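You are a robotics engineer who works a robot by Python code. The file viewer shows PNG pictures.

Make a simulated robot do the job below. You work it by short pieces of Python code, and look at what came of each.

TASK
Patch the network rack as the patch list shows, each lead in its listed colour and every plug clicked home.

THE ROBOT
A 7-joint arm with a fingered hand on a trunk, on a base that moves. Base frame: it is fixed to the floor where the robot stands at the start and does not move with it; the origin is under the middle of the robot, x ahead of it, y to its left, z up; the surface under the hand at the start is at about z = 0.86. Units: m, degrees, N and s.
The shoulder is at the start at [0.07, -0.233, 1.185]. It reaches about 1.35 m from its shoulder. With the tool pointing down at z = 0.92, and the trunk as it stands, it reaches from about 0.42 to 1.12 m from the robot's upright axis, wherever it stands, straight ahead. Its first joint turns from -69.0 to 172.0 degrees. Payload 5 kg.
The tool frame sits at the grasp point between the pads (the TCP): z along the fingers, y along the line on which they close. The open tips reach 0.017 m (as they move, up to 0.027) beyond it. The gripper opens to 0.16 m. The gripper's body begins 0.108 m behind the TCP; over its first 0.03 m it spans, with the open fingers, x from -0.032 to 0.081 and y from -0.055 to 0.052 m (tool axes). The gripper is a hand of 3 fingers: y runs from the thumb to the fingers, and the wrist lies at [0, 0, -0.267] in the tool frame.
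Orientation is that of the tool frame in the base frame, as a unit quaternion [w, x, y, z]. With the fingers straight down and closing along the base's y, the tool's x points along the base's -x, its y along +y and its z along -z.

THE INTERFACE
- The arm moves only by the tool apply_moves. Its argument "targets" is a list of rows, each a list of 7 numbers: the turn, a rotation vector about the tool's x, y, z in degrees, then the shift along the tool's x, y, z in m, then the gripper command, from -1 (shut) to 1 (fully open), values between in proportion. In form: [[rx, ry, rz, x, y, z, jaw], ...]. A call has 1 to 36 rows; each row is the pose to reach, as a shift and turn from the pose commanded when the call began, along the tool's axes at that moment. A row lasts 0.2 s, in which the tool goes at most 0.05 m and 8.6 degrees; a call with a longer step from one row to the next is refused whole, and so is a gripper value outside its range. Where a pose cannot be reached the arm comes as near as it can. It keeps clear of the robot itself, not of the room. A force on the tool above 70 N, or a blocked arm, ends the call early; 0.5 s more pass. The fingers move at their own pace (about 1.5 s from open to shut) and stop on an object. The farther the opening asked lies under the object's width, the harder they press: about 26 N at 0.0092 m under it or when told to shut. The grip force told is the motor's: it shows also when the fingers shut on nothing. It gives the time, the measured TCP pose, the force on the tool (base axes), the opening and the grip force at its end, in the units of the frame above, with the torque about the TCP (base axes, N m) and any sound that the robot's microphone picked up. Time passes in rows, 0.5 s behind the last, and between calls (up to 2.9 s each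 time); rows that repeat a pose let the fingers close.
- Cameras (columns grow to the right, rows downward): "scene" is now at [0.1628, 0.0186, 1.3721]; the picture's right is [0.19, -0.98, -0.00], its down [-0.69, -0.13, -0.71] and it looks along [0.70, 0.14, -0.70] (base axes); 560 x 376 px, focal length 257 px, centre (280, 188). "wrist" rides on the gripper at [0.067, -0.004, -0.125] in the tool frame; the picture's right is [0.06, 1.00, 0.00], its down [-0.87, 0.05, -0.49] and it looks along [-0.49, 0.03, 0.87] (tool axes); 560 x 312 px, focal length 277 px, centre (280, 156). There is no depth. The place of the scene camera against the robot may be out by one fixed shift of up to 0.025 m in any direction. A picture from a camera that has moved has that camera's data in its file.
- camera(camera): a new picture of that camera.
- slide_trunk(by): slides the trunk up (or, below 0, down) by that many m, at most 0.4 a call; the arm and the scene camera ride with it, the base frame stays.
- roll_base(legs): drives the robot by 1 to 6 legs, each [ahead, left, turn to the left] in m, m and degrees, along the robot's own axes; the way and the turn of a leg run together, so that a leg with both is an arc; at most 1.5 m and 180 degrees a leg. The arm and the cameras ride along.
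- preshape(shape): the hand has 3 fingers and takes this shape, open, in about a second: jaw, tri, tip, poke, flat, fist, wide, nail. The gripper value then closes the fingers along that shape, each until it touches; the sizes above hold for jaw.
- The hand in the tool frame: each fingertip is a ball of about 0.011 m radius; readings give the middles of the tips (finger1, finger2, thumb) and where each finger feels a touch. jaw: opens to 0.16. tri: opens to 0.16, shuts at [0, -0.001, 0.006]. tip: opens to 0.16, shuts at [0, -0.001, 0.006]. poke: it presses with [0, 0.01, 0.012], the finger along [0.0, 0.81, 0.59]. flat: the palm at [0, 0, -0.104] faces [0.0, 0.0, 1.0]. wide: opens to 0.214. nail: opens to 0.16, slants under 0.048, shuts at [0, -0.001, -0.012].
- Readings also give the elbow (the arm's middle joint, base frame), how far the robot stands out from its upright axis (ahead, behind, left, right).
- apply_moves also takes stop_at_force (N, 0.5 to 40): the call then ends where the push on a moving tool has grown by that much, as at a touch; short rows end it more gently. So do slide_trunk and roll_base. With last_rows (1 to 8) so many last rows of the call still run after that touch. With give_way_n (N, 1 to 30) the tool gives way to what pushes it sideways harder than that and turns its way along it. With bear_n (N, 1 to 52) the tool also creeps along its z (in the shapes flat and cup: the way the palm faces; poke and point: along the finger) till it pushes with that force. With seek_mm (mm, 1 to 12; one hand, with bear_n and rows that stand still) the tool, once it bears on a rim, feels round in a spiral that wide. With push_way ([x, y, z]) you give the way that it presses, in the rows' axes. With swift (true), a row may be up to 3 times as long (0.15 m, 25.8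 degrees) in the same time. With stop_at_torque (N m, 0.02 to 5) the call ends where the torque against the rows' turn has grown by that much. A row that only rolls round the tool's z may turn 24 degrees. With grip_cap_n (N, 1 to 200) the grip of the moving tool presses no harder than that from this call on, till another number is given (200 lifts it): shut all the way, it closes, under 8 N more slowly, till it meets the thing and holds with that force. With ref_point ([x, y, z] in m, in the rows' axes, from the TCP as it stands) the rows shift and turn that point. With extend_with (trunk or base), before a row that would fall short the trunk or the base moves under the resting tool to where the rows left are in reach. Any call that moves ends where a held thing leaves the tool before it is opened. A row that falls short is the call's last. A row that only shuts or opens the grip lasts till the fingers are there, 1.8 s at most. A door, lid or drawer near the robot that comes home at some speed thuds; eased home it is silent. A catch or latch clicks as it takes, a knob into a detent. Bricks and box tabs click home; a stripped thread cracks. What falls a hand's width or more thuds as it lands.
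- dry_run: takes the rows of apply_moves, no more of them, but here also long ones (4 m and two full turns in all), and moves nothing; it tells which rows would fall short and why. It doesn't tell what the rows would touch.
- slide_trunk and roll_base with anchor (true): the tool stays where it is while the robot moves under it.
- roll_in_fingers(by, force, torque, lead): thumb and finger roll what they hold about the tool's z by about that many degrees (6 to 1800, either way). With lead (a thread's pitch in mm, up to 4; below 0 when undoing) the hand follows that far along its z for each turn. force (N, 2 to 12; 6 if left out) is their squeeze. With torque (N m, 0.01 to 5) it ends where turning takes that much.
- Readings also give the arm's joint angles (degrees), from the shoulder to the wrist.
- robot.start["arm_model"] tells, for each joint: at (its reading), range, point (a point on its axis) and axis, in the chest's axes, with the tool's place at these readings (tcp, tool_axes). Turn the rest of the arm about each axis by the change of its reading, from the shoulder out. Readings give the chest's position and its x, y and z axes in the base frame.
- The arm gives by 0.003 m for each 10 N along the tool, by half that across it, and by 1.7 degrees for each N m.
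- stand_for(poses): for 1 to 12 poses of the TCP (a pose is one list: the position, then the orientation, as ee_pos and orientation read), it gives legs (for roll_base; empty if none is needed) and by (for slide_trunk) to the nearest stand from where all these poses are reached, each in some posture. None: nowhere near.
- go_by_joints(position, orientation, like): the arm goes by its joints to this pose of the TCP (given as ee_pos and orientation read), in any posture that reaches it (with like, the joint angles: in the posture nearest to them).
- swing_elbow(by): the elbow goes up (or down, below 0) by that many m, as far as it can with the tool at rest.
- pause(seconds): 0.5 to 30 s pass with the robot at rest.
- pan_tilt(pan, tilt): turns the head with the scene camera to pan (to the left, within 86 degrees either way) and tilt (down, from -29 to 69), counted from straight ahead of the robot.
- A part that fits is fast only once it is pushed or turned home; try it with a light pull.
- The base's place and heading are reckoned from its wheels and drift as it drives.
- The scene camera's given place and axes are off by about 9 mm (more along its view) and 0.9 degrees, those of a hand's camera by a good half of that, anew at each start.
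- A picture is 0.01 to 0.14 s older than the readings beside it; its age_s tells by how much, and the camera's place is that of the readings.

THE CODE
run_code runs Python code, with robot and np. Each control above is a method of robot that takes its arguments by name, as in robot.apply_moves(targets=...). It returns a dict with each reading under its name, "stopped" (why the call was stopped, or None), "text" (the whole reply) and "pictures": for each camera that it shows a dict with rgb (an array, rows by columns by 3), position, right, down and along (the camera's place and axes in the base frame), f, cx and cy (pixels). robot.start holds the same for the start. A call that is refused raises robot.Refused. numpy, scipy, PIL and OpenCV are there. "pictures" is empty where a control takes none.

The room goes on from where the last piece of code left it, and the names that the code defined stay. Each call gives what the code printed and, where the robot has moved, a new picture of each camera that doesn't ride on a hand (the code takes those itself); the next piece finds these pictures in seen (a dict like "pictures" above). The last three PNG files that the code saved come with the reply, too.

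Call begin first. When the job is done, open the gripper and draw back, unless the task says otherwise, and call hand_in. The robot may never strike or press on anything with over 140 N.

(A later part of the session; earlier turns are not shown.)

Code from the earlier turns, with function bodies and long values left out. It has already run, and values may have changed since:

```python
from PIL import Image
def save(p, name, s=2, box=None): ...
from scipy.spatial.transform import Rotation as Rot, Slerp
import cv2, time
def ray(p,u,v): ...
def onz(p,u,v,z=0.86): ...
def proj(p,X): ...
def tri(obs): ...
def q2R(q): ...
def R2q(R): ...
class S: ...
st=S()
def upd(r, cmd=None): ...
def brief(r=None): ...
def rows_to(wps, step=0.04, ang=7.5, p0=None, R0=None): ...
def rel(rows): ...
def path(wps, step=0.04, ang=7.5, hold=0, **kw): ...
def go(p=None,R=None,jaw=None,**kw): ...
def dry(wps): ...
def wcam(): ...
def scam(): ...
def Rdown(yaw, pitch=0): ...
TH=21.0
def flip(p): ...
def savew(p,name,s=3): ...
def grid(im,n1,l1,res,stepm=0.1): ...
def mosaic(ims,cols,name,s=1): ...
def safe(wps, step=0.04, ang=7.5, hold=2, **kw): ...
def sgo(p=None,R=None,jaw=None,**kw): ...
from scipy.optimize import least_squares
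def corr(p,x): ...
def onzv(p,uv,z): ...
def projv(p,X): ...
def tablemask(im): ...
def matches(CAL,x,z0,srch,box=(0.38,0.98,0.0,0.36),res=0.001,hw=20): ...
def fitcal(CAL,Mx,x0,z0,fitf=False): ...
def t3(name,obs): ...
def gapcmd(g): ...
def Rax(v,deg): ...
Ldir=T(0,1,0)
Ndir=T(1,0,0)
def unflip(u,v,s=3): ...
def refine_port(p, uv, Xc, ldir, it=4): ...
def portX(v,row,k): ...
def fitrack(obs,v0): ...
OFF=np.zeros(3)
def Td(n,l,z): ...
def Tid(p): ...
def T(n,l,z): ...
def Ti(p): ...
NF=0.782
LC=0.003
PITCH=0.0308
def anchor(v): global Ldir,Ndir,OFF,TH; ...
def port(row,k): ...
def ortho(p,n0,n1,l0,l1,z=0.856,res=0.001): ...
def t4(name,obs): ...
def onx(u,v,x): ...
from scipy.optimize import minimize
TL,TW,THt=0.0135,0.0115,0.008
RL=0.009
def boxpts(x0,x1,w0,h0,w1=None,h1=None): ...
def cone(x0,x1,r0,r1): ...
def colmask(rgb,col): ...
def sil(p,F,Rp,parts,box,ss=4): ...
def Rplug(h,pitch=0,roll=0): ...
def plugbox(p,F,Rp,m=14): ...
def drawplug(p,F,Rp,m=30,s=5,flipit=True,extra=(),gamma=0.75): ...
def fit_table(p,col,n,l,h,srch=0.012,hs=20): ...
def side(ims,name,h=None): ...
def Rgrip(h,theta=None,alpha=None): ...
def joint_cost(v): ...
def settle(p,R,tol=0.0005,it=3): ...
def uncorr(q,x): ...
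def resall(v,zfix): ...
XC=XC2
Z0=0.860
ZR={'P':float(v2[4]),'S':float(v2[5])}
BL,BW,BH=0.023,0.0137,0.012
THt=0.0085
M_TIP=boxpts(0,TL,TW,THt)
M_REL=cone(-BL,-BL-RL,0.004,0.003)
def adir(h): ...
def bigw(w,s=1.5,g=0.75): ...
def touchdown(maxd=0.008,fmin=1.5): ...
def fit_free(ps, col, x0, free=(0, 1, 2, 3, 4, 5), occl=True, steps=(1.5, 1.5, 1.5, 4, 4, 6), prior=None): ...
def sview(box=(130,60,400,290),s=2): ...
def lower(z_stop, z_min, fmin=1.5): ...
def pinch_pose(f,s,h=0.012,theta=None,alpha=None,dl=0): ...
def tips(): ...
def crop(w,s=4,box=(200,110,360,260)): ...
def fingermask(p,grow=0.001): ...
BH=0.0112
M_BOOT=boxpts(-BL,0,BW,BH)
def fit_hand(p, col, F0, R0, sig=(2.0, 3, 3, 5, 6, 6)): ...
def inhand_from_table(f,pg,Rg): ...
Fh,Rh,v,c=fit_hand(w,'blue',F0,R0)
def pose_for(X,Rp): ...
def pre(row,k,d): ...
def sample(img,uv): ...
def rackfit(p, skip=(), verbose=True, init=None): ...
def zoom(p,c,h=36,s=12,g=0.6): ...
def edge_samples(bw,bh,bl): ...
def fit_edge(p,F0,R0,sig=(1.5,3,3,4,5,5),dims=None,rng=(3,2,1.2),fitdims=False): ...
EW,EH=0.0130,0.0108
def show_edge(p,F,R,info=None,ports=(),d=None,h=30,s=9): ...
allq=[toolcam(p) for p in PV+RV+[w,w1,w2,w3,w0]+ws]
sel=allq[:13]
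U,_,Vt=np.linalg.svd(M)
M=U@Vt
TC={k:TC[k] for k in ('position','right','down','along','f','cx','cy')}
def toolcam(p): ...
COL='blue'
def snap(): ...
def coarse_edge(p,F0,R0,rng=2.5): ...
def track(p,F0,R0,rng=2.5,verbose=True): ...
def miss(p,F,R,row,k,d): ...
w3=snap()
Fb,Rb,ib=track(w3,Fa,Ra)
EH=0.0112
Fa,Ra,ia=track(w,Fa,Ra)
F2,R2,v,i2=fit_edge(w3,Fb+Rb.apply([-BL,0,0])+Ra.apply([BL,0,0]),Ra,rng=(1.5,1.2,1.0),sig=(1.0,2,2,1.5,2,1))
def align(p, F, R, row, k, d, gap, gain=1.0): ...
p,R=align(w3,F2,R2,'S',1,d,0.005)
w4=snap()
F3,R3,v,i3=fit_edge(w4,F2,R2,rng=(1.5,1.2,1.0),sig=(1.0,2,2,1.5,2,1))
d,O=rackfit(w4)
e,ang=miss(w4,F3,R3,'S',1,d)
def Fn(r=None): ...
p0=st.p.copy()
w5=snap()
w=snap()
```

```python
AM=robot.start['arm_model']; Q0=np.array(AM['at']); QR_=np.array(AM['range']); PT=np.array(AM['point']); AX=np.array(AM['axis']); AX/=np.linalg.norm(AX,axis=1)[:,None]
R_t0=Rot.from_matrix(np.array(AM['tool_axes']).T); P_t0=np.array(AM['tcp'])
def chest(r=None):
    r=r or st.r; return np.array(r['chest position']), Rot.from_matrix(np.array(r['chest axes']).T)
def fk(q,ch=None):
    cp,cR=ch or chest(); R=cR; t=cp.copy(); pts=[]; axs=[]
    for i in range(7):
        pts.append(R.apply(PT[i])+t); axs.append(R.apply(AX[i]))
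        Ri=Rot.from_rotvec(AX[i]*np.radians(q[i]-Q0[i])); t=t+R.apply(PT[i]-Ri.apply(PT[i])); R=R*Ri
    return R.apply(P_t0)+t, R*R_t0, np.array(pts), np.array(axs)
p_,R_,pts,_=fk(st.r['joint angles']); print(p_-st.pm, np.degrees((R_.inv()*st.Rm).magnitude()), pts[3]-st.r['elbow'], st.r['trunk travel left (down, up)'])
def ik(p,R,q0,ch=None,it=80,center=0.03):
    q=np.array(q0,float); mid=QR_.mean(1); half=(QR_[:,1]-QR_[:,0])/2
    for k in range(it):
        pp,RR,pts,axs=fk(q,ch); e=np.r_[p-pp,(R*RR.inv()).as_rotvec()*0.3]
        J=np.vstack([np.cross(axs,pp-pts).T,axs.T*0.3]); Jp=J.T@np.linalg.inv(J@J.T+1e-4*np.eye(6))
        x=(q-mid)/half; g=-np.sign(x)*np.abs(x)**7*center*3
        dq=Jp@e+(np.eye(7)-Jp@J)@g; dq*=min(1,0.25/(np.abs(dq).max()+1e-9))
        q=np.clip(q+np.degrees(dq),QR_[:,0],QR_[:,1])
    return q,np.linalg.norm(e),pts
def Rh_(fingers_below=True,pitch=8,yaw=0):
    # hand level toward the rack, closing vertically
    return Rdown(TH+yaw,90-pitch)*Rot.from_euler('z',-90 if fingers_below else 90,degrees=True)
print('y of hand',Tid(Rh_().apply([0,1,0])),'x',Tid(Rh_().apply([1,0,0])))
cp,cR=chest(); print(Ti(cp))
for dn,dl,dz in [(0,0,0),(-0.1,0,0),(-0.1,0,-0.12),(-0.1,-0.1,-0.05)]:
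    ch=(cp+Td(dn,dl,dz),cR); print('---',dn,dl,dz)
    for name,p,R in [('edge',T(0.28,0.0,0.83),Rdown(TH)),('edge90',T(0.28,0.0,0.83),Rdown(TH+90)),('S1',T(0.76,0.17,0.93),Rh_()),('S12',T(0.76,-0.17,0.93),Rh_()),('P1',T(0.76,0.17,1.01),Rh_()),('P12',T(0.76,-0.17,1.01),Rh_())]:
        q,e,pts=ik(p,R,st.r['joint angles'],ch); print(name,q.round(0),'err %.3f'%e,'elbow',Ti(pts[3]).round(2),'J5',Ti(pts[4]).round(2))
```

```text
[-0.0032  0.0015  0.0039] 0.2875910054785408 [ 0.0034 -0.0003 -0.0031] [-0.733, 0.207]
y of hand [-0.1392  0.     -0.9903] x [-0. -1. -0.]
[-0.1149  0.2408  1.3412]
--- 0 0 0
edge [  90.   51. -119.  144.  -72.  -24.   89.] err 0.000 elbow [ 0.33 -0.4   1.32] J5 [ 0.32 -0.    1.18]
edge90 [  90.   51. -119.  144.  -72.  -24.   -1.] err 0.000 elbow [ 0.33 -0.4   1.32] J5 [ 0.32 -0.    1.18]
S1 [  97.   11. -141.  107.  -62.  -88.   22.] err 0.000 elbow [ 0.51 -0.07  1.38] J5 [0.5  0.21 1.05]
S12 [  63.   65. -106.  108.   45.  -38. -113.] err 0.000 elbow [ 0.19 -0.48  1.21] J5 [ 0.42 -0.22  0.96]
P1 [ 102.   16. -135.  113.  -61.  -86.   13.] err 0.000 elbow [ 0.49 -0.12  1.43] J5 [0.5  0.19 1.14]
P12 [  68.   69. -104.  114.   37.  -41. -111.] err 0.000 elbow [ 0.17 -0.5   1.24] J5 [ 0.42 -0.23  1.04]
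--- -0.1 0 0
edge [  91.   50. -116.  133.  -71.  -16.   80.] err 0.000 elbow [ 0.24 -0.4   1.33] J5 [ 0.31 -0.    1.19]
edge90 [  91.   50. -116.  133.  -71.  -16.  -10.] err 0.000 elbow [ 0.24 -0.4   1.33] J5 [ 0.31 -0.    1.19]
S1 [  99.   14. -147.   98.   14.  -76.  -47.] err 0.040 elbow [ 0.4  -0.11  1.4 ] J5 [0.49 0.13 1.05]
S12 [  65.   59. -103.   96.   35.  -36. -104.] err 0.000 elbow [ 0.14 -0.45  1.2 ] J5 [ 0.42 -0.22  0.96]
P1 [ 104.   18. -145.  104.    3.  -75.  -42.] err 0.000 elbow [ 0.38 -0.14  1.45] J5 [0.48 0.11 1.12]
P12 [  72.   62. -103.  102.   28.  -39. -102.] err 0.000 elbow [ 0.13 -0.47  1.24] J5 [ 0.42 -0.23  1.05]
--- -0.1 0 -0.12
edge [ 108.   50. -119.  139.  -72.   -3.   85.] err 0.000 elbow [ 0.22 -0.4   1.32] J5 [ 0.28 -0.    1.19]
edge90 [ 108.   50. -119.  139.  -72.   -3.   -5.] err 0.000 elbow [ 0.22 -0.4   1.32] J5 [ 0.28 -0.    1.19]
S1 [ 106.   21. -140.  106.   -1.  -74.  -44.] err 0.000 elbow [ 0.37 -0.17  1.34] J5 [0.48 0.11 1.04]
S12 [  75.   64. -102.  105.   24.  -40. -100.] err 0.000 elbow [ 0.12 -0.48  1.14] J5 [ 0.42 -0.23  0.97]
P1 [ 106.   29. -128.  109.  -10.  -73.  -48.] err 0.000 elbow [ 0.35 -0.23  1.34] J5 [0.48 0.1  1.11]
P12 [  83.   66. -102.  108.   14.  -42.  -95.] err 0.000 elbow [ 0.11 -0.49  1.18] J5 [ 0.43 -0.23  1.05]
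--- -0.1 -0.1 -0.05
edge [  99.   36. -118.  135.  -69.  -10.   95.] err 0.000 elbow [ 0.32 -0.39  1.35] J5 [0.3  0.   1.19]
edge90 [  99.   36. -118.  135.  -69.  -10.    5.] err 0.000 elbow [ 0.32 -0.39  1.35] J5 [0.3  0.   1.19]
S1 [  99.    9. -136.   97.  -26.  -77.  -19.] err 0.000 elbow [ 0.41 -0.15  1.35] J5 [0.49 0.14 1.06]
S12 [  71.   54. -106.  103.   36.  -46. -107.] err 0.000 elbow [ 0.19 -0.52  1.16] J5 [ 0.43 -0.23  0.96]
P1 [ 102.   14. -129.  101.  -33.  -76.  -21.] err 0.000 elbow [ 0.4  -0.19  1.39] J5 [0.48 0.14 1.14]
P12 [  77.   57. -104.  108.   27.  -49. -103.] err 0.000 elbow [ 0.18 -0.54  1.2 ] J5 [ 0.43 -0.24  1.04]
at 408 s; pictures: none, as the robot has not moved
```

```python
r=upd(robot.roll_base(legs=[[-0.09,0,0]])); print(r['robot x, y, heading'],r['stopped'])
USED=set()
def reanchor(views=((0.64,0.08,1.05,40),(0.64,-0.06,1.05,40)),rng=0.03):
    ps=[]
    for n,l,z,pt in views: sgo(T(n,l,z),Rdown(TH,pt),jaw=1); ps.append(snap())
    best=(-1e9,)
    for dn in np.arange(-rng,rng+1e-6,0.004):
        for dl in np.arange(-rng,rng+1e-6,0.002):
            sc=0
            for p in ps:
                if 'g' not in p: p['g']=cv2.GaussianBlur(p['rgb'].astype('f4').mean(2),(0,0),1)[...,None]; p['fm']=fingermask(p)
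                X=np.array([port('P',k) for k in range(1,13) if ('P',k) not in USED])+Td(dn,dl,0); a=projv(p,X); ok=(a[:,0]>5)&(a[:,0]<555)&(a[:,1]>5)&(a[:,1]<307)
                ok[ok]&=~p['fm'][a[ok,1].astype(int),a[ok,0].astype(int)]
                ring=np.min([sample(p['g'],projv(p,X+o))[:,0] for o in(Ldir*0.011,-Ldir*0.011,[0,0,-0.009])],0)
                core=np.max([sample(p['g'],projv(p,X+o))[:,0] for o in(Ldir*0.003,-Ldir*0.003,[0,0,-0.002],[0,0,0.002])],0)
                sc+=((ring-core)*ok).sum()
            if sc>best[0]: best=(sc,dn,dl)
    print('coarse',np.round(best,3)); ob=[]
    for p in ps:
        d,O=rackfit(p,skip=USED,init=(best[1],best[2],0)); ob+=[[p,a,b,uv] for a,b,uv in O]
    v0=np.array([np.radians(TH),*T(NF+best[1],LC+best[2],0)[:2]])
    f=lambda v: np.r_[np.concatenate([proj(p,portX([*v[:3],PITCH,ZR['P']+v[3],ZR['S']+v[3]],a,b))-uv for p,a,b,uv in ob]),(v[0]-v0[0])*30]
    s=least_squares(f,np.r_[v0,0],x_scale=0.01,loss='soft_l1'); print('rms',f(s.x).std().round(2),'dz',s.x[3].round(4)); anchor(s.x)
    return ps
ps=reanchor()
sgo(T(0.45,-0.05,1.0),Rdown(TH,-25)); w=snap()
Image.fromarray(grid(ortho(w,0.28,0.62,-0.25,0.2,Z0,0.0005),0.62,0.2,0.0005,0.05)).save('a.png')
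```

```text
[-0.3157, 0.1154, 21.7] None
coarse [2268.592    0.002    0.   ]
rack shift mm [-1.08  1.7   1.02] n 20 P1 P2 P3 P4 P5 P6 P7 P8 S1 S2 S3 S4 S5 S6 S7 S8 S9 S10 S11 S12  rms 0.18
rack shift mm [-2.1  -0.57  0.84] n 18 P5 P6 P7 P8 P9 P10 P11 P12 S3 S4 S5 S6 S7 S8 S9 S10 S11 S12  rms 0.21
rms 0.74 dz 0.0002
TH 21.210927900532166 OFF [-0.0235 -0.032   0.    ] robot at [-0.2189  0.2431  0.    ]
at 416 s; pictures: scene, a.png
```

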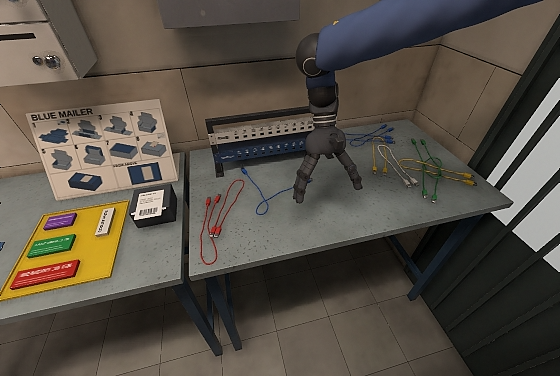

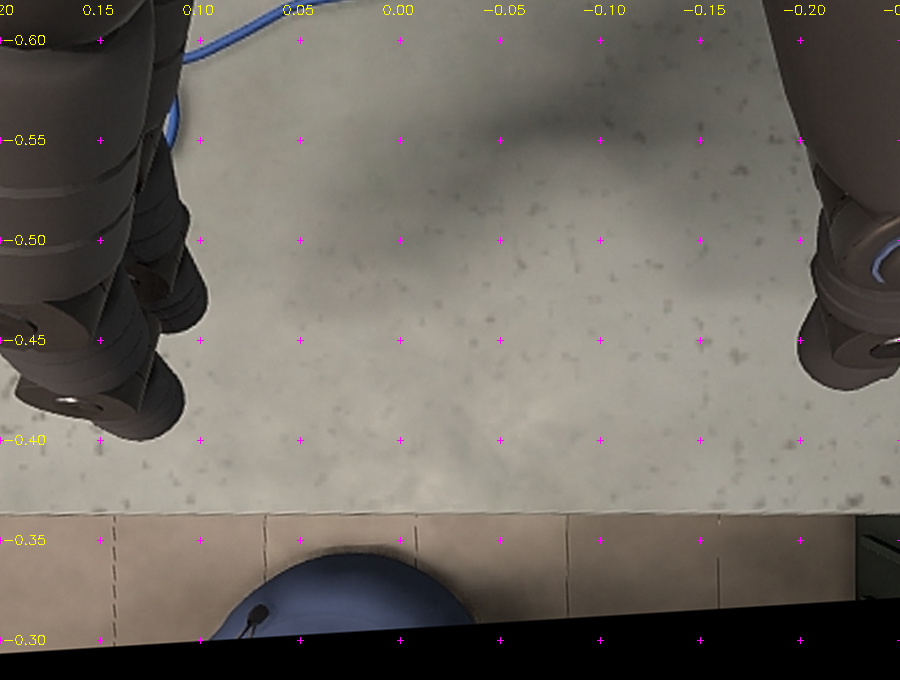

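```python
NE=0.3635
def fit_table(p,col,n,l,h,srch=0.012,hs=20,roll=0):
    zc=Z0+(BH if roll==0 else BW)/2
    m=colmask(p['rgb'],col); box=plugbox(p,T(n,l,zc),Rplug(h),int(12+srch*1500)); u0,v0,u1,v1=box; mm=m[v0:v1,u0:u1]
    parts=[(M_TIP,0),(M_REL,255),(M_BOOT,255)]
    def cost(v,ss=4):
        s=sil(p,T(v[0]/1000,v[1]/1000,zc),Rplug(v[2],0,roll),parts,box,ss)
        ring=cv2.dilate(s,np.ones((5,5),'u1'))-s
        return (-((2*mm-1)*s).sum()+0.7*(ring*mm).sum())/(s.sum()+1e-6)
    sp=3 if srch<0.02 else 4
    c=[(cost((n*1000+a,l*1000+b,h+g),1),(n*1000+a,l*1000+b,h+g)) for a in np.arange(-srch*1000,srch*1000+.1,sp) for b in np.arange(-srch*1000,srch*1000+.1,sp) for g in np.arange(-hs,hs+1,10)]
    x0=np.array(min(c)[1])
    s=minimize(cost,x0,method='Nelder-Mead',options=dict(initial_simplex=x0+np.vstack([np.zeros(3),np.diag([1.5,1.5,5])]),xatol=0.03,fatol=1e-4))
    return (round(float(s.x[0])/1000,4),round(float(s.x[1])/1000,4),round(float(s.x[2]),1),round(float(-s.fun),3),roll)
def fit_any(p,n,l,h,**kw):
    a=fit_table(p,COL,n,l,h,**kw); b=fit_table(p,COL,*a[:3],srch=0.003,hs=0,roll=90); print('flat',a,'side',b); return a if a[3]>=b[3] else b
def drawf(p,f,m=14,s=5): return drawplug(p,T(f[0],f[1],Z0+(BH if f[4]==0 else BW)/2),Rplug(f[2],0,f[4]),m=m,s=s)
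def hoverA(n,l,h,flip_,z=0.925,gap=0.03,**kw):
    yaw=h+180 if flip_ else h; C=T(n,l,z)-adir(h)*BL/2
    sgo(C+adir(yaw)*0.012,Rdown(TH+yaw),jaw=gapcmd(gap)); w=snap(); f=fit_any(w,n,l,h,**kw); return w,f
def gripA(f,flip_,cap=12,gap=0.03):
    yaw=f[2]+180 if flip_ else f[2]; R=Rdown(TH+yaw); C=T(f[0],f[1],0.893)-adir(f[2])*BL/2
    go(C,R,jaw=gapcmd(gap),hold=2); w=snap(); g=fit_table(w,COL,*f[:3],srch=0.003,hs=0,roll=f[4])
    C=T(g[0],g[1],0)-adir(g[2])*BL/2; dlt=C-w['tcp']; dlt[2]=0
    if np.linalg.norm(dlt)<0.007: go(st.p+dlt)
    ok=lower(0.883,0.873)
    r=go(jaw=-1,hold=4,grip_cap_n=cap); z=st.pm[2]
    r=go(st.p+[0,0,0.015],step=0.005,hold=1); print('gripA z %.4f gap %.4f force %.1f'%(z,r['finger_gap'],r['gripper_force']),[t is not None for t in (r.get('touch') or [])])
    return snap()
sgo(T(0.6,-0.08,1.0),Rdown(TH+30))
w,f=hoverA(0.655,-0.095,-80,True,srch=0.024)
side([bigw(w,1.2),drawf(w,f)],'a.png',374)
```

```text
flat (0.6444, -0.0661, -74.4, 0.688, 0) side (0.644, -0.0661, -76.0, 0.772, 90)
at 421 s; pictures: scene, a.png
```

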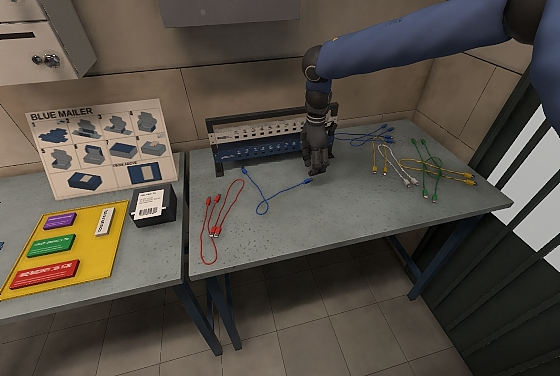

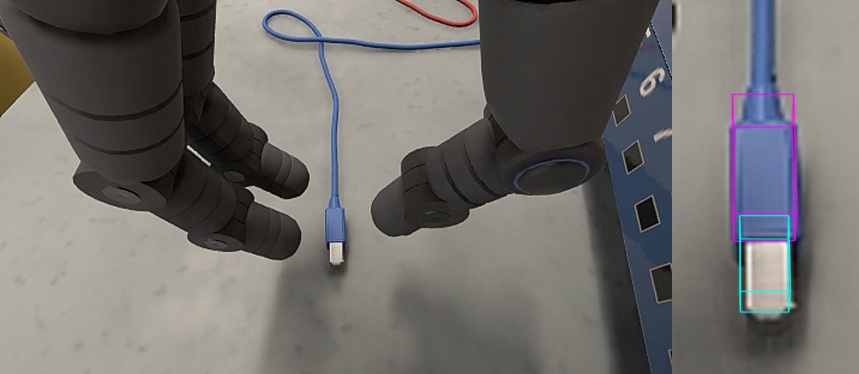

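```python
def fit_table(p,col,n,l,h,srch=0.012,hs=20,roll=0):
    zc=Z0+(BH if roll==0 else BW)/2
    m=colmask(p['rgb'],col); box=plugbox(p,T(n,l,zc),Rplug(h),int(12+srch*1500)); u0,v0,u1,v1=box; mm=m[v0:v1,u0:u1]
    wgt=np.where(fingermask(p,-0.001)[v0:v1,u0:u1]&(mm<0.5),0,2*mm-1)
    def render(v,ss):
        F=T(v[0]/1000,v[1]/1000,zc); R=Rplug(v[2],0,roll)
        front=((p['position']-F)@R.apply([1,0,0]))>0
        s=sil(p,F,R,[(M_REL,255),(M_BOOT,255)]+([(M_TIP,0)] if front else []),box,ss)
        t=sil(p,F,R,[(M_TIP,255)]+([] if front else [(M_BOOT,0)]),box,ss)
        return s,t
    def cost(v,ss=4):
        s,t=render(v,ss); return -(wgt*s).sum()+(0 if col=='white' else (t*mm).sum())
    sp=3 if srch<0.02 else 4
    c=[(cost((n*1000+a,l*1000+b,h+g),1),(n*1000+a,l*1000+b,h+g)) for a in np.arange(-srch*1000,srch*1000+.1,sp) for b in np.arange(-srch*1000,srch*1000+.1,sp) for g in np.arange(-hs,hs+1,10)]
    x0=np.array(min(c)[1])
    s=minimize(cost,x0,method='Nelder-Mead',options=dict(initial_simplex=x0+np.vstack([np.zeros(3),np.diag([1.5,1.5,5])]),xatol=0.03,fatol=1e-2))
    return (round(float(s.x[0])/1000,4),round(float(s.x[1])/1000,4),round(float(s.x[2]),1),round(float(-s.fun),1),roll)
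f=fit_any(w,*f[:3],srch=0.009); i0=drawf(w,f)
w1=gripA(f,True)
safe([(T(0.60,-0.06,0.90),Rdown(TH+80),-1),(T(0.45,0.0,0.90),Rdown(TH+20),-1),(T(NE-0.06,0.02,0.885),Rdown(TH),-1)],step=0.015,ang=5); brief()
w2=snap(); side([i0,bigw(w1,1.2),bigw(w2,1.2)],'a.png',374)
r=upd(robot.pan_tilt(pan=-22,tilt=50))
```

```text
flat (0.6451, -0.0697, -75.5, 491.7, 0) side (0.6456, -0.0706, -74.5, 527.0, 90)
gripA z 0.8792 gap 0.0080 force 12.1 [True, True, True]
t 441.3 p [0.2492, 0.0971, 0.8905] F [-0.3, 1.3, 0.7] M [-0.01, 0.02, 0.0] gap 0.0081 gf 12.0 J [97.9, 47.1, -113.9, 135.2, -73.4, -9.5, 85.8] stop None ['mean force: [-0.18, 0.14, -0.29]', 'touch: [[0.0121, 0.008, 0.0062], [-0.0122, 0.0055, 0.0047], [-0.0003, -0.0048, 0.0054]]', "joints allow a turn about the tool's z of: [80.0, -250.0]", 'stops so far: 1']
at 442 s; pictures: scene, a.png
```

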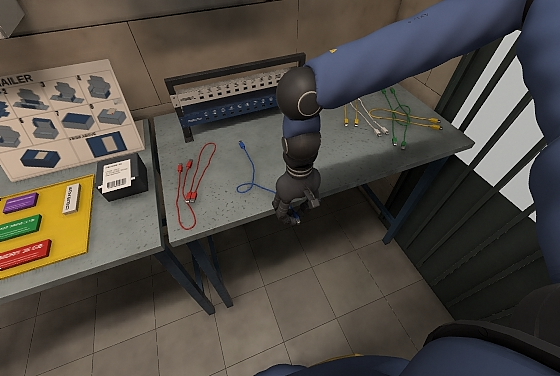

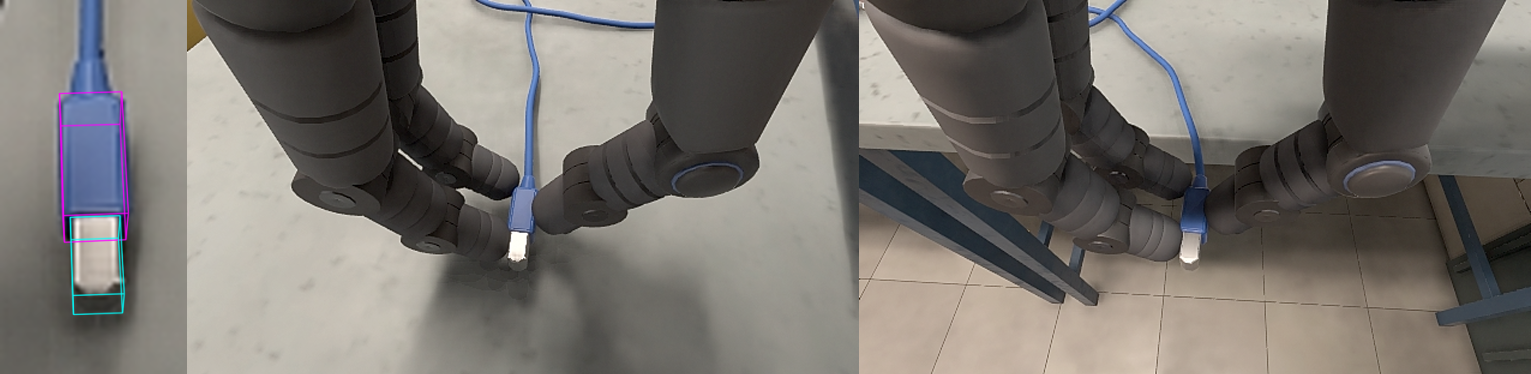

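```python
go(T(NE-0.06,0.02,0.866),step=0.01,hold=1); go(jaw=gapcmd(0.05),hold=3); w0=snap()
go(st.p+[0,0,0.04],hold=2); r=upd(robot.pause(seconds=2),(st.p,st.R)); w1=snap()
wp=[(T(NE-0.06,0.0,0.90),Rdown(TH+90,20),gapcmd(0.10)),(T(NE-0.06,-0.02,0.87),Rdown(TH+90,35),gapcmd(0.10))]
print(dry(wp)); safe(wp); w2=snap(); print(Ti(st.r['elbow']))
mosaic([bigw(x,1.3) for x in (w0,w1,w2)],2,'a.png')
```

```text
every row is in reach
fingertips at the last pose, as now bent (base frame): [[0.237, 0.038, 0.854], [0.228, 0.06, 0.872], [0.299, 0.074, 0.864]]
[ 0.0362 -0.525   1.3295]
at 454 s; pictures: scene, a.png
```

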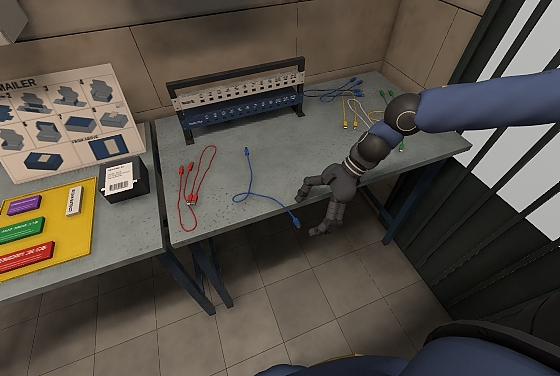

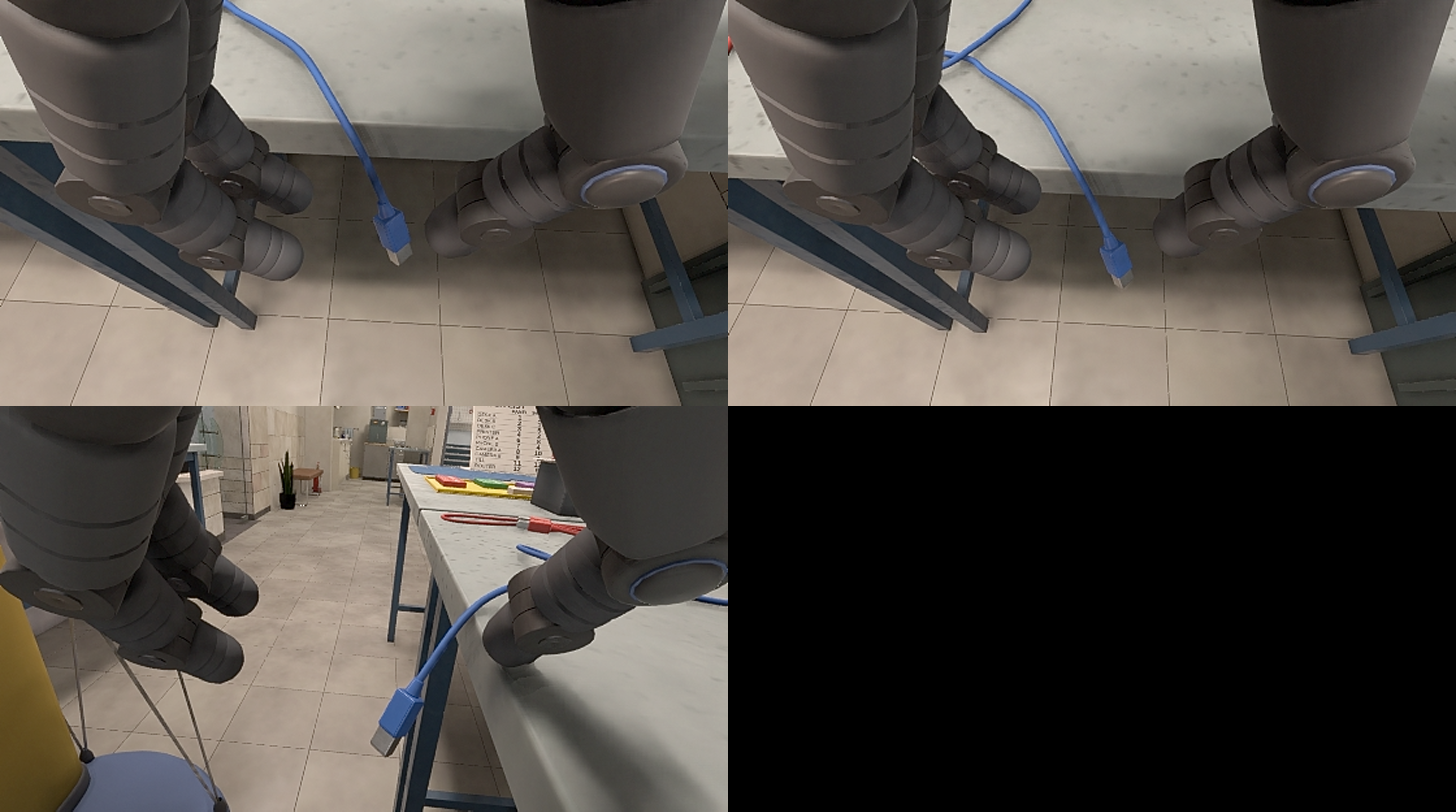

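```python
brief(); sgo(st.p+[0,0,0.06])
def rbox(x0,x1,w,h,b=0.0009):
    return np.vstack([boxpts(x0,x1,w-2*b,h-2*b),boxpts(x0+b*0.7,x1-b*0.7,w,h-2*b),boxpts(x0+b*0.7,x1-b*0.7,w-2*b,h)])
M_RB=rbox(-BL,0,0.0137,0.0116); M_TIP2=np.vstack([boxpts(0,TL-0.002,TW,THt),boxpts(0,TL,TW,THt-0.004)])
def render2(p,F,R,box,ss=4):
    front=((p['position']-F)@R.apply([1,0,0]))>0
    return sil(p,F,R,[(M_REL,255),(M_RB,255)]+([(M_TIP2,0)] if front else []),box,ss)
def fit_multi(ps,F0,R0,sig=(6,6,6,25,25,60),pv=0.8,nfev=20,col=None):
    J=[]; c0=np.array([-BL/2,0,0])
    for p in ps:
        box=plugbox(p,F0,R0,12); u0,v0,u1,v1=box; mm=colmask(p['rgb'],col or COL)[v0:v1,u0:u1]
        cab=sil(p,F0,R0,[(cone(-BL-RL+0.001,-BL-RL-0.04,0.006,0.03),255)],box,1)>0.3
        near=cv2.dilate(sil(p,F0,R0,[(M_RB,255),(M_REL,255)],box,1),np.ones((13,13),'u1'))>0
        wg=(near&~cab&~(fingermask(p,0)[v0:v1,u0:u1]&(mm<0.5))).astype('f4'); J.append((p,box,mm,wg))
    def pose(v):
        R=R0*Rot.from_euler('ZYX',[v[3],-v[4],v[5]],degrees=True); return F0+R0.apply(c0+v[:3]/1000)-R.apply(c0),R
    N=len(ps)
    def rv(v,i):
        p,box,mm,wg=J[i]; F,R=pose(v); F=F+(p['right']*v[6+2*i]+p['down']*v[7+2*i])/1000
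        return ((cv2.GaussianBlur(render2(p,F,R,box),(0,0),0.8)-mm)*wg).ravel()
    pri=np.r_[1/np.array(sig,float),np.full(2*N,1/pv)]
    def res(v): return np.concatenate([rv(v,i) for i in range(N)]+[v*pri])
    stp=np.r_[0.4,0.4,0.4,2,2,4,np.full(2*N,0.4)]
    def jac(v):
        E=np.diag(stp); return np.stack([(res(v+e)-res(v-e))/(2*s) for e,s in zip(E,stp)],1)
    s=least_squares(res,np.zeros(6+2*N),jac=jac,max_nfev=nfev,x_scale=stp,xtol=1e-3,ftol=1e-3)
    return (*pose(s.x),s.cost,s.x)
def R_from_axis(a,roll=0):
    a=Tid(a/np.linalg.norm(a)); return Rplug(np.degrees(np.arctan2(a[1],a[0])),np.degrees(np.arcsin(a[2])),roll)
def desc(F,R):
    e=(Rplug(0).inv()*R).as_euler('ZYX',degrees=True); return 'centre %s head %.0f pitch %.0f roll %.0f h-axis %s'%(Ti(F+R.apply([-BL/2,0,0])).round(4),e[0],-e[1],e[2],Tid(R.apply([0,0,1])).round(2))
Xf,e1=tri([(w1,*unflip(1120-728,272,1.3)),(w2,*unflip(389,735-406,1.3))]); Xr,e2=tri([(w1,*unflip(1108-728,232,1.3)),(w2,*unflip(418,680-406,1.3))]); print(Ti(Xf),e1,Ti(Xr),e2)
t0=time.time(); out=[]
for roll in (0,45,90,135):
    F,R,c,v=fit_multi([w0,w1,w2],Xf,R_from_axis(Xf-Xr,roll)); out.append((c,F,R)); print(roll,round(c,1),desc(F,R))
print(time.time()-t0)
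c,Fp,Rp=min(out,key=lambda a:a[0])
side([drawplug(p,Fp,Rp,m=8,s=8) for p in (w0,w1,w2)],'a.png',480)
```

```text
t 454.0 p [0.2662, 0.0607, 0.8738] F [-5.4, 3.6, 16.2] M [0.55, -0.94, 0.4] gap 0.0989 gf 0.1 J [88.5, 75.1, -114.3, 127.7, -42.0, 6.8, -43.7] stop None ['mean force: [-4.4, 4.07, 17.62]', 'touch: [-, -, [0.0065, -0.0681, 0.0158]]', "joints allow a turn about the tool's z of: [210.0, -130.0]", 'stops so far: 1']
[0.3212 0.0032 0.796 ] [array([-0.1, -0.6]), array([-0.7,  0.2])] [0.3349 0.0132 0.8277] [array([-0.2, -2.2]), array([-2.4,  0.9])]
0 128.6 centre [0.3266 0.0064 0.8106] head -140 pitch -61 roll -6 h-axis [-0.6  -0.63  0.49]
45 134.4 centre [0.3268 0.0059 0.8112] head -136 pitch -52 roll 37 h-axis [-0.87 -0.    0.49]
90 138.8 centre [0.3266 0.0062 0.8119] head -143 pitch -63 roll 81 h-axis [-0.71  0.7   0.07]
135 153.4 centre [0.3266 0.0062 0.8115] head -137 pitch -51 roll 139 h-axis [-0.02  0.88 -0.48]
2.3642666339874268
at 455 s; pictures: scene, a.png
```

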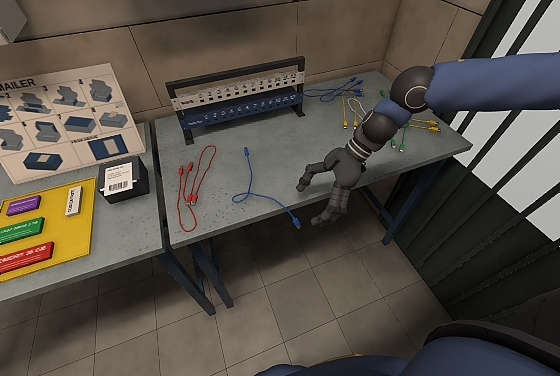

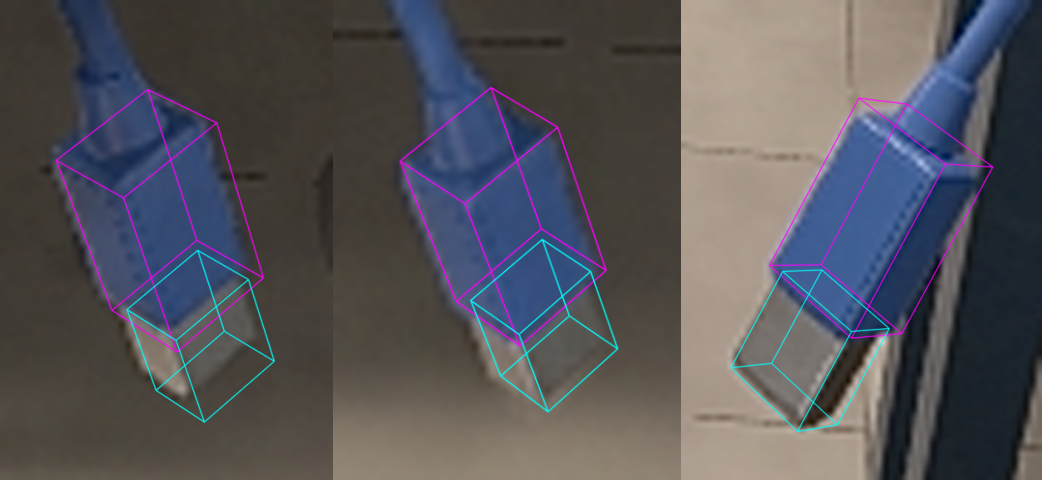

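```python
def hand_spheres(g):
    S=[]
    def chain(P,Rr):
        for a,b,ra,rb in zip(P[:-1],P[1:],Rr[:-1],Rr[1:]):
            n=int(np.linalg.norm(b-a)/0.007)+1
            for t in np.arange(n)/n: S.append([*(a+(b-a)*t),ra+(rb-ra)*t])
    k=np.clip((g-0.03)/0.13,0,1)
    for x in(-0.015,0.015):
        b=np.array([x,0.011+g/2,0.006]); chain([b,b+[0,0.020-0.017*k,-0.015-0.009*k],b+[0,0.037-0.047*k,-0.056-0.012*k],np.array([x,0.035,-0.112])],[0.0105,0.0115,0.013,0.014])
        for dx in(-0.004,0.004): S.append([x+dx,b[1],0.016,0.003])
    b=np.array([0,-0.012-g/2,0.005]); chain([b,b+[0,-0.015+0.017*k,-0.020-0.005*k],b+[0,-0.043+0.045*k,-0.052-0.015*k],np.array([0,-0.040,-0.112])],[0.0125,0.0135,0.015,0.016])
    for dx in(-0.005,0.005): S.append([dx,b[1]-0.003,0.0165,0.003])
    for y in(-0.024,0,0.024):
        for z in(-0.137,-0.15): S.append([0,y,z,0.035])
    for z in np.arange(-0.18,-0.28,-0.02): S.append([0,0,z,0.04])
    S+= [[0.069,-0.003,-0.132,0.021],[0.05,0,-0.14,0.016],[-0.04,0,-0.125,0.016]]
    return np.array(S)
BOXES={'table':([NE,-0.76,0.828],[1.0,1.6,Z0]),'switch':([NF,-0.245,0.909],[1.0,0.25,0.958]),'panel':([NF,-0.245,0.993],[NF+0.04,0.25,1.042]),'bar':([NF+0.002,-0.235,1.068],[NF+0.03,0.24,1.095]),
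 'postR':([NF+0.002,-0.235,Z0],[NF+0.03,-0.21,1.09]),'postL':([NF+0.002,0.215,Z0],[NF+0.03,0.24,1.09]),'wall':([1.0,-1,0],[2,1.3,3]),'right':([-1,-2,0],[2,-0.75,3]),'cabinet':([0.83,-0.12,1.34],[1.1,0.36,2.2]),'printer':([0.55,0.42,Z0],[0.75,0.57,0.96]),'mailer':([0.77,0.42,Z0],[1,0.9,1.16]),'mailbox':([0.77,0.57,1.24],[1.1,1.0,2])}
def Tiv(X):
    c,s=np.cos(np.radians(TH)),np.sin(np.radians(TH)); X=X-OFF; return np.stack([c*X[...,0]+s*X[...,1],-s*X[...,0]+c*X[...,1],X[...,2]],-1)
_hs={}
def clear(p,R,g,names=None):
    key=round(g,3)
    if key not in _hs: _hs[key]=hand_spheres(key)
    S=_hs[key]; X=Tiv(p+R.apply(S[:,:3])); best=(9,None)
    for nm,(lo,hi) in BOXES.items():
        if names and nm not in names: continue
        d=np.maximum(np.array(lo)-X,X-np.array(hi)); dist=np.linalg.norm(np.maximum(d,0),axis=1)+np.minimum(d.max(1),0)-S[:,3]
        if dist.min()<best[0]: best=(float(dist.min()),nm)
    return best
def check(wps,margin=0.004):
    worst=(9,None,None); g0=(st.jaw+1)*0.08
    for i,(p,R,j) in enumerate(rows_to(wps,0.015,4)):
        c,nm=clear(p,R,max((j+1)*0.08,0.005))
        if c<worst[0]: worst=(round(c,4),nm,i)
    return worst
def csafe(wps,margin=0.004,**kw):
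    c=check(wps)
    if c[0]<margin: raise RuntimeError('clearance %s'%(c,))
    return safe(wps,**kw)
def cgo(p=None,R=None,jaw=None,**kw): return csafe([(st.p if p is None else p, st.R if R is None else R, st.jaw if jaw is None else jaw)],**kw)
PV_=np.array([0,0.0025,0.0055])  # where the plug's axis passes between the tips
def grasp_pose(F,R,sg,psi,phi,rho,s=0.016):
    a=R.apply([1,0,0]); y=sg*R.apply([0,0,1]); Rt=Rot.from_matrix(np.stack([np.cross(y,a),y,a],1))*Rot.from_euler('ZYX',[rho,psi,phi],degrees=True)
    return F-a*s-Rt.apply(PV_),Rt
def plan_grasp(F,R,g=0.026,margin=0.005,top=6):
    out=[]
    for sg in(1,-1):
        for psi in range(-40,41,10):
            for phi in range(-30,31,10):
                for rho in(-15,0,15):
                    p,Rt=grasp_pose(F,R,sg,psi,phi,rho); c=clear(p,Rt,g,['table'])[0]
                    if c>margin: out.append((abs(psi)*0.6+abs(phi)+abs(rho)*1.3-min(c,0.012)*500,sg,psi,phi,rho,round(c,4)))
    return sorted(out)[:top]
for o in plan_grasp(Fp,Rp,top=10):
    p,Rt=grasp_pose(Fp,Rp,*o[1:5]); q,e,pts=ik(p,Rt,st.r['joint angles']); print(np.round(o,3),'z',Tid(Rt.apply([0,0,1])).round(2),'x',Tid(Rt.apply([1,0,0])).round(2),q.round(0),round(e,3))
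```

```text
[ 40.563   1.     40.      0.    -15.      0.006] z [ 0.25 -0.57 -0.78] x [ 0.88 -0.2   0.43] [ 100.    2. -144.  126.  -79.  -17.  -38.] 0.0
[ 47.5     1.     40.     10.    -15.      0.012] z [ 0.32 -0.43 -0.85] x [ 0.88 -0.2   0.43] [ 100.   10. -141.  131.  -78.  -28.  -42.] 0.0
[48.     1.    40.    30.     0.     0.012] z [ 0.45 -0.29 -0.85] x [ 0.78 -0.34  0.52] [  98.   15. -142.  135.  -79.  -43.  -30.] 0.0
[ 53.537   1.     30.     20.    -15.      0.008] z [ 0.23 -0.23 -0.95] x [ 0.91 -0.29  0.29] [  96.   31. -129.  132.  -75.  -30.  -60.] 0.0
[ 57.5     1.     40.     20.    -15.      0.017] z [ 0.37 -0.27 -0.89] x [ 0.88 -0.2   0.43] [  98.   22. -137.  134.  -77.  -39.  -50.] 0.0
[ 61.5     1.     30.     30.    -15.      0.014] z [ 0.28 -0.06 -0.96] x [ 0.91 -0.29  0.29] [  89.   44. -119.  134.  -72.  -37.  -75.] 0.0
[ 67.5     1.     40.     30.    -15.      0.017] z [ 0.42 -0.1  -0.9 ] x [ 0.88 -0.2   0.43] [  90.   39. -126.  137.  -74.  -49.  -69.] 0.0
[ 70.004  -1.    -40.    -30.    -15.      0.007] z [ 0.42 -0.1  -0.9 ] x [-0.88  0.2  -0.43] [  90.   40. -126.  137.  -74.  -49.  110.] 0.0
at 455 s; pictures: none, as the robot has not moved
```

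```python
for so,D,pit in[(0.037,0.05,-60),(0.04,0.08,-75),(0.04,0.11,-85),(0.04,0.15,-88),(0.05,0.02,-35)]:
    print('standoff',so,'depth',D)
    for hd,roll in[(180,90),(180,60),(180,30),(180,0),(-135,0),(-120,0)]:
        R=Rplug(hd,pit,roll); F=T(NE-so*(1 if hd==180 else 0.85),0,Z0-D)+R.apply([BL/2,0,0]); o=plan_grasp(F,R,top=1)
        print('   ',hd,roll,np.round(o[0][1:],3) if o else None)
```

```text
standoff 0.037 depth 0.05
    180 90 [  1.    -30.      0.      0.      0.007]
    180 60 [  1.    -40.      0.     15.      0.012]
    180 30 None
    180 0 None
    -135 0 [  1.     40.     10.    -15.      0.008]
    -120 0 [ 1.    40.     0.     0.     0.009]
standoff 0.04 depth 0.08
    180 90 [-1.    20.     0.     0.     0.015]
    180 60 [  1.    -40.      0.      0.      0.008]
    180 30 [  1.    -40.     20.     15.      0.008]
    180 0 None
    -135 0 [  1.     40.      0.    -15.      0.014]
    -120 0 [ 1.    30.     0.     0.     0.008]
standoff 0.04 depth 0.11
    180 90 [-1.    10.     0.     0.     0.016]
    180 60 [  1.   -20.     0.     0.     0.01]
    180 30 [  1.    -40.     10.      0.      0.007]
    180 0 [ -1.    -40.    -30.    -15.      0.009]
    -135 0 [ 1.    40.     0.     0.     0.015]
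    -120 0 [ 1.    20.     0.     0.     0.009]
standoff 0.04 depth 0.15
    180 90 [  1.    -20.      0.      0.      0.026]
    180 60 [  1.    -20.      0.      0.      0.024]
    180 30 [-1.    30.     0.     0.     0.014]
    180 0 [ -1.      0.    -20.      0.      0.015]
    -135 0 [ -1.    -20.      0.      0.      0.009]
    -120 0 [ -1.   -20.     0.     0.     0.02]
standoff 0.05 depth 0.02
    180 90 [-1.    30.     0.     0.     0.007]
    180 60 [  1.    -40.      0.     15.      0.012]
    180 30 None
    180 0 None
    -135 0 [  1.     40.      0.    -15.      0.015]
    -120 0 [ 1.    30.     0.     0.     0.013]
at 455 s; pictures: none, as the robot has not moved
```

```python
G_=(1,40,5,-10)
p,Rt=grasp_pose(Fp,Rp,*G_); print(clear(p,Rt,0.026))
zt=Rt.apply([0,0,1])
wp=[(T(0.30,0.03,0.96),Rdown(TH+120),gapcmd(0.028)),(p-zt*0.10-Ndir*0.02,Rt,gapcmd(0.028)),(p-zt*0.045-Ndir*0.012,Rt,gapcmd(0.028))]
print(check(wp),dry(wp)); csafe(wp); wa=snap(); brief()
F,R,c,v=fit_multi([w1,w2,wa],Fp,Rp); print(c,desc(F,R))
side([bigw(wa,1.5),drawplug(wa,F,R,m=8,s=8)],'a.png',468)
```

```text
(0.0026246800647639866, 'table')
(0.0263, 'table', 29) every row is in reach
fingertips at the last pose, as now bent (base frame): [[0.255, 0.056, 0.877], [0.228, 0.054, 0.864], [0.257, 0.167, 0.822]]
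t 462.5 p [0.2459, 0.112, 0.851] F [0.3, -1.5, -1.1] M [-0.02, 0.04, 0.01] gap 0.0276 gf 0.1 J [106.1, -3.3, -144.4, 131.9, -74.4, -14.0, -28.2] stop None ['mean force: [-0.09, 0.09, 0.0]', "joints allow a turn about the tool's z of: [200.0, -140.0]", 'stops so far: 1']
144.29197536584599 centre [0.3266 0.0059 0.8103] head -139 pitch -61 roll -5 h-axis [-0.6  -0.63  0.49]
at 463 s; pictures: scene, a.png
```

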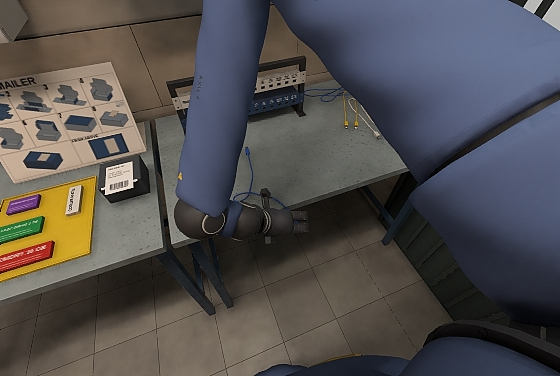

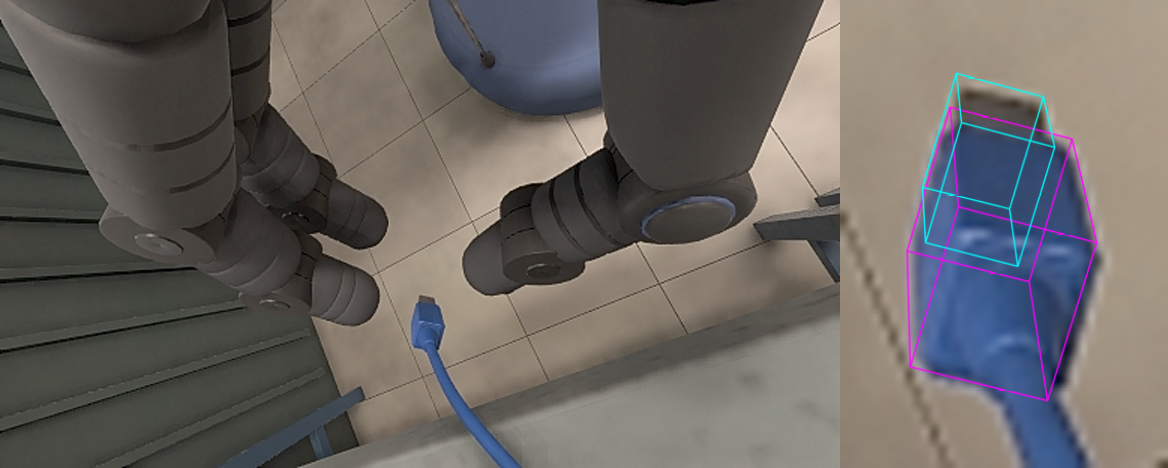

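```python
Fp,Rp=F,R
p,Rt=grasp_pose(Fp,Rp,1,40,8,-10); print(clear(p,Rt,0.026))
r=go(p,Rt,jaw=gapcmd(0.026),step=0.005,stop_at_force=3,hold=2); brief(); wb=snap()
def intool(w,F,R): return w['R'].inv().apply(F-w['tcp']), w['R'].inv()*R
def inworld(w,F,R): return w['tcp']+w['R'].apply(F), w['R']*R
F,R,c,v=fit_multi([wb],Fp,Rp,sig=(1.5,3,3,4,4,8),pv=0.01); print(c,v.round(1))
Ft,Rt_=intool(wb,F,R); cen=Ft+Rt_.apply([-0.016,0,0]); print('centre in tool',cen*1000)
go(st.p+st.R.apply((cen-PV_)*[1,1,1]),hold=1); wb=snap()
r=go(jaw=-1,hold=5,grip_cap_n=5); brief(); print(r['fingertips']); wc=snap()
r=go(jaw=-1,hold=5,grip_cap_n=12); brief(); print(r['fingertips']); wd=snap()
side([crop(x,3.5) for x in (wb,wc,wd)],'a.png')
```

```text
(0.004919453910030139, 'table')
t 465.1 p [0.2792, 0.096, 0.8155] F [1.2, -0.1, 0.5] M [0.0, 0.02, 0.03] gap 0.0256 gf 0.0 J [102.8, 2.0, -146.7, 129.1, -74.0, -21.7, -33.4] stop None ['mean force: [0.17, -0.1, 0.03]', "joints allow a turn about the tool's z of: [200.0, -130.0]", 'stops so far: 1']
0.0 [0. 0. 0. 0. 0. 0. 0. 0.]
centre in tool [0.5222 2.6573 2.7519]
t 467.8 p [0.2772, 0.0977, 0.8177] F [0.5, 0.6, 0.3] M [-0.05, -0.01, -0.01] gap 0.0048 gf 4.6 J [103.0, 1.9, -146.5, 129.3, -74.1, -21.4, -33.3] stop None ['mean force: [-0.06, 0.07, 0.14]', 'touch: [[0.0106, 0.006, 0.0055], [-0.0097, 0.0055, 0.0097], [0.0003, -0.0057, 0.0049]]', "joints allow a turn about the tool's z of: [200.0, -130.0]", 'stops so far: 1']
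[[0.0157, 0.0126, 0.0069], [-0.015, 0.0129, 0.0064], [-0.0005, -0.0153, 0.0048]]
t 469.1 p [0.2772, 0.0977, 0.8177] F [0.1, 0.4, 1.0] M [-0.01, 0.01, 0.01] gap 0.0042 gf 11.9 J [103.0, 1.9, -146.5, 129.3, -74.1, -21.4, -33.3] stop None ['mean force: [-0.06, 0.0, 0.28]', 'touch: [[0.0115, 0.0072, 0.0056], [-0.0094, 0.0065, 0.0109], [0.0008, -0.0049, 0.0061]]', "joints allow a turn about the tool's z of: [200.0, -130.0]", 'stops so far: 1']
[[0.0157, 0.0126, 0.0069], [-0.0143, 0.01, 0.0058], [0.0001, -0.0156, 0.0052]]
at 469 s; pictures: scene, a.png
```

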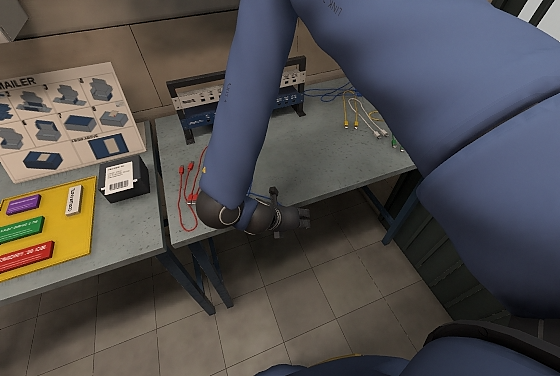

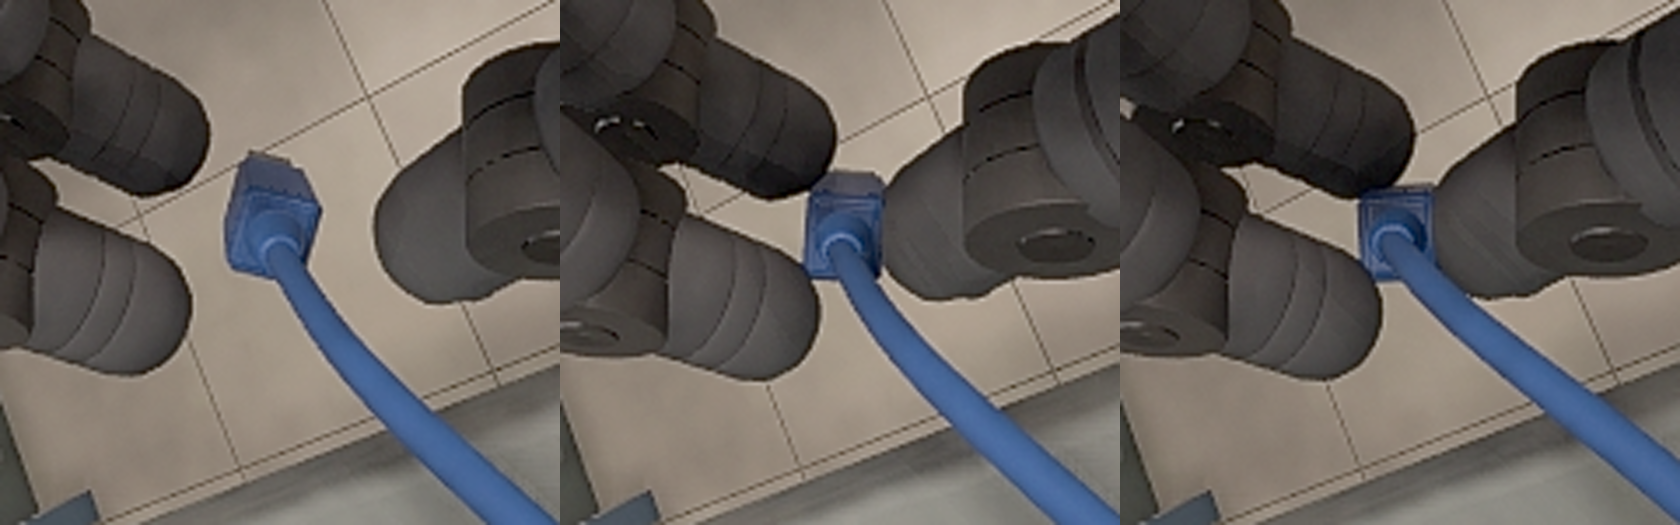

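```python
ws=[]
for cap in (18,200,200):
    r=go(jaw=-1,hold=10,grip_cap_n=cap); print(r['gripper_force'],r['fingertips'],r.get('touch')); ws.append(snap())
    if r['stopped']: break
side([crop(x,3.5) for x in ws],'a.png')
```

```text
17.9 [[0.0157, 0.0126, 0.0069], [-0.0143, 0.01, 0.0058], [-0.001, -0.0136, 0.0041]] [[0.0107, 0.0068, 0.0062], [-0.0086, 0.0075, 0.0127], [0.001, -0.0054, 0.0053]]
26.1 [[0.0157, 0.0126, 0.0069], [-0.0143, 0.01, 0.0058], [-0.0003, -0.0136, 0.0039]] [[0.0112, 0.007, 0.0063], [-0.0094, 0.0084, 0.0148], [0.0016, -0.0042, 0.0062]]
26.0 [[0.0157, 0.0126, 0.0069], [-0.0143, 0.01, 0.0058], [-0.0003, -0.0136, 0.0039]] [[0.0106, 0.0074, 0.0051], [-0.0099, 0.0081, 0.014], [0.0011, -0.0039, 0.0058]]
at 476 s; pictures: scene, a.png
```

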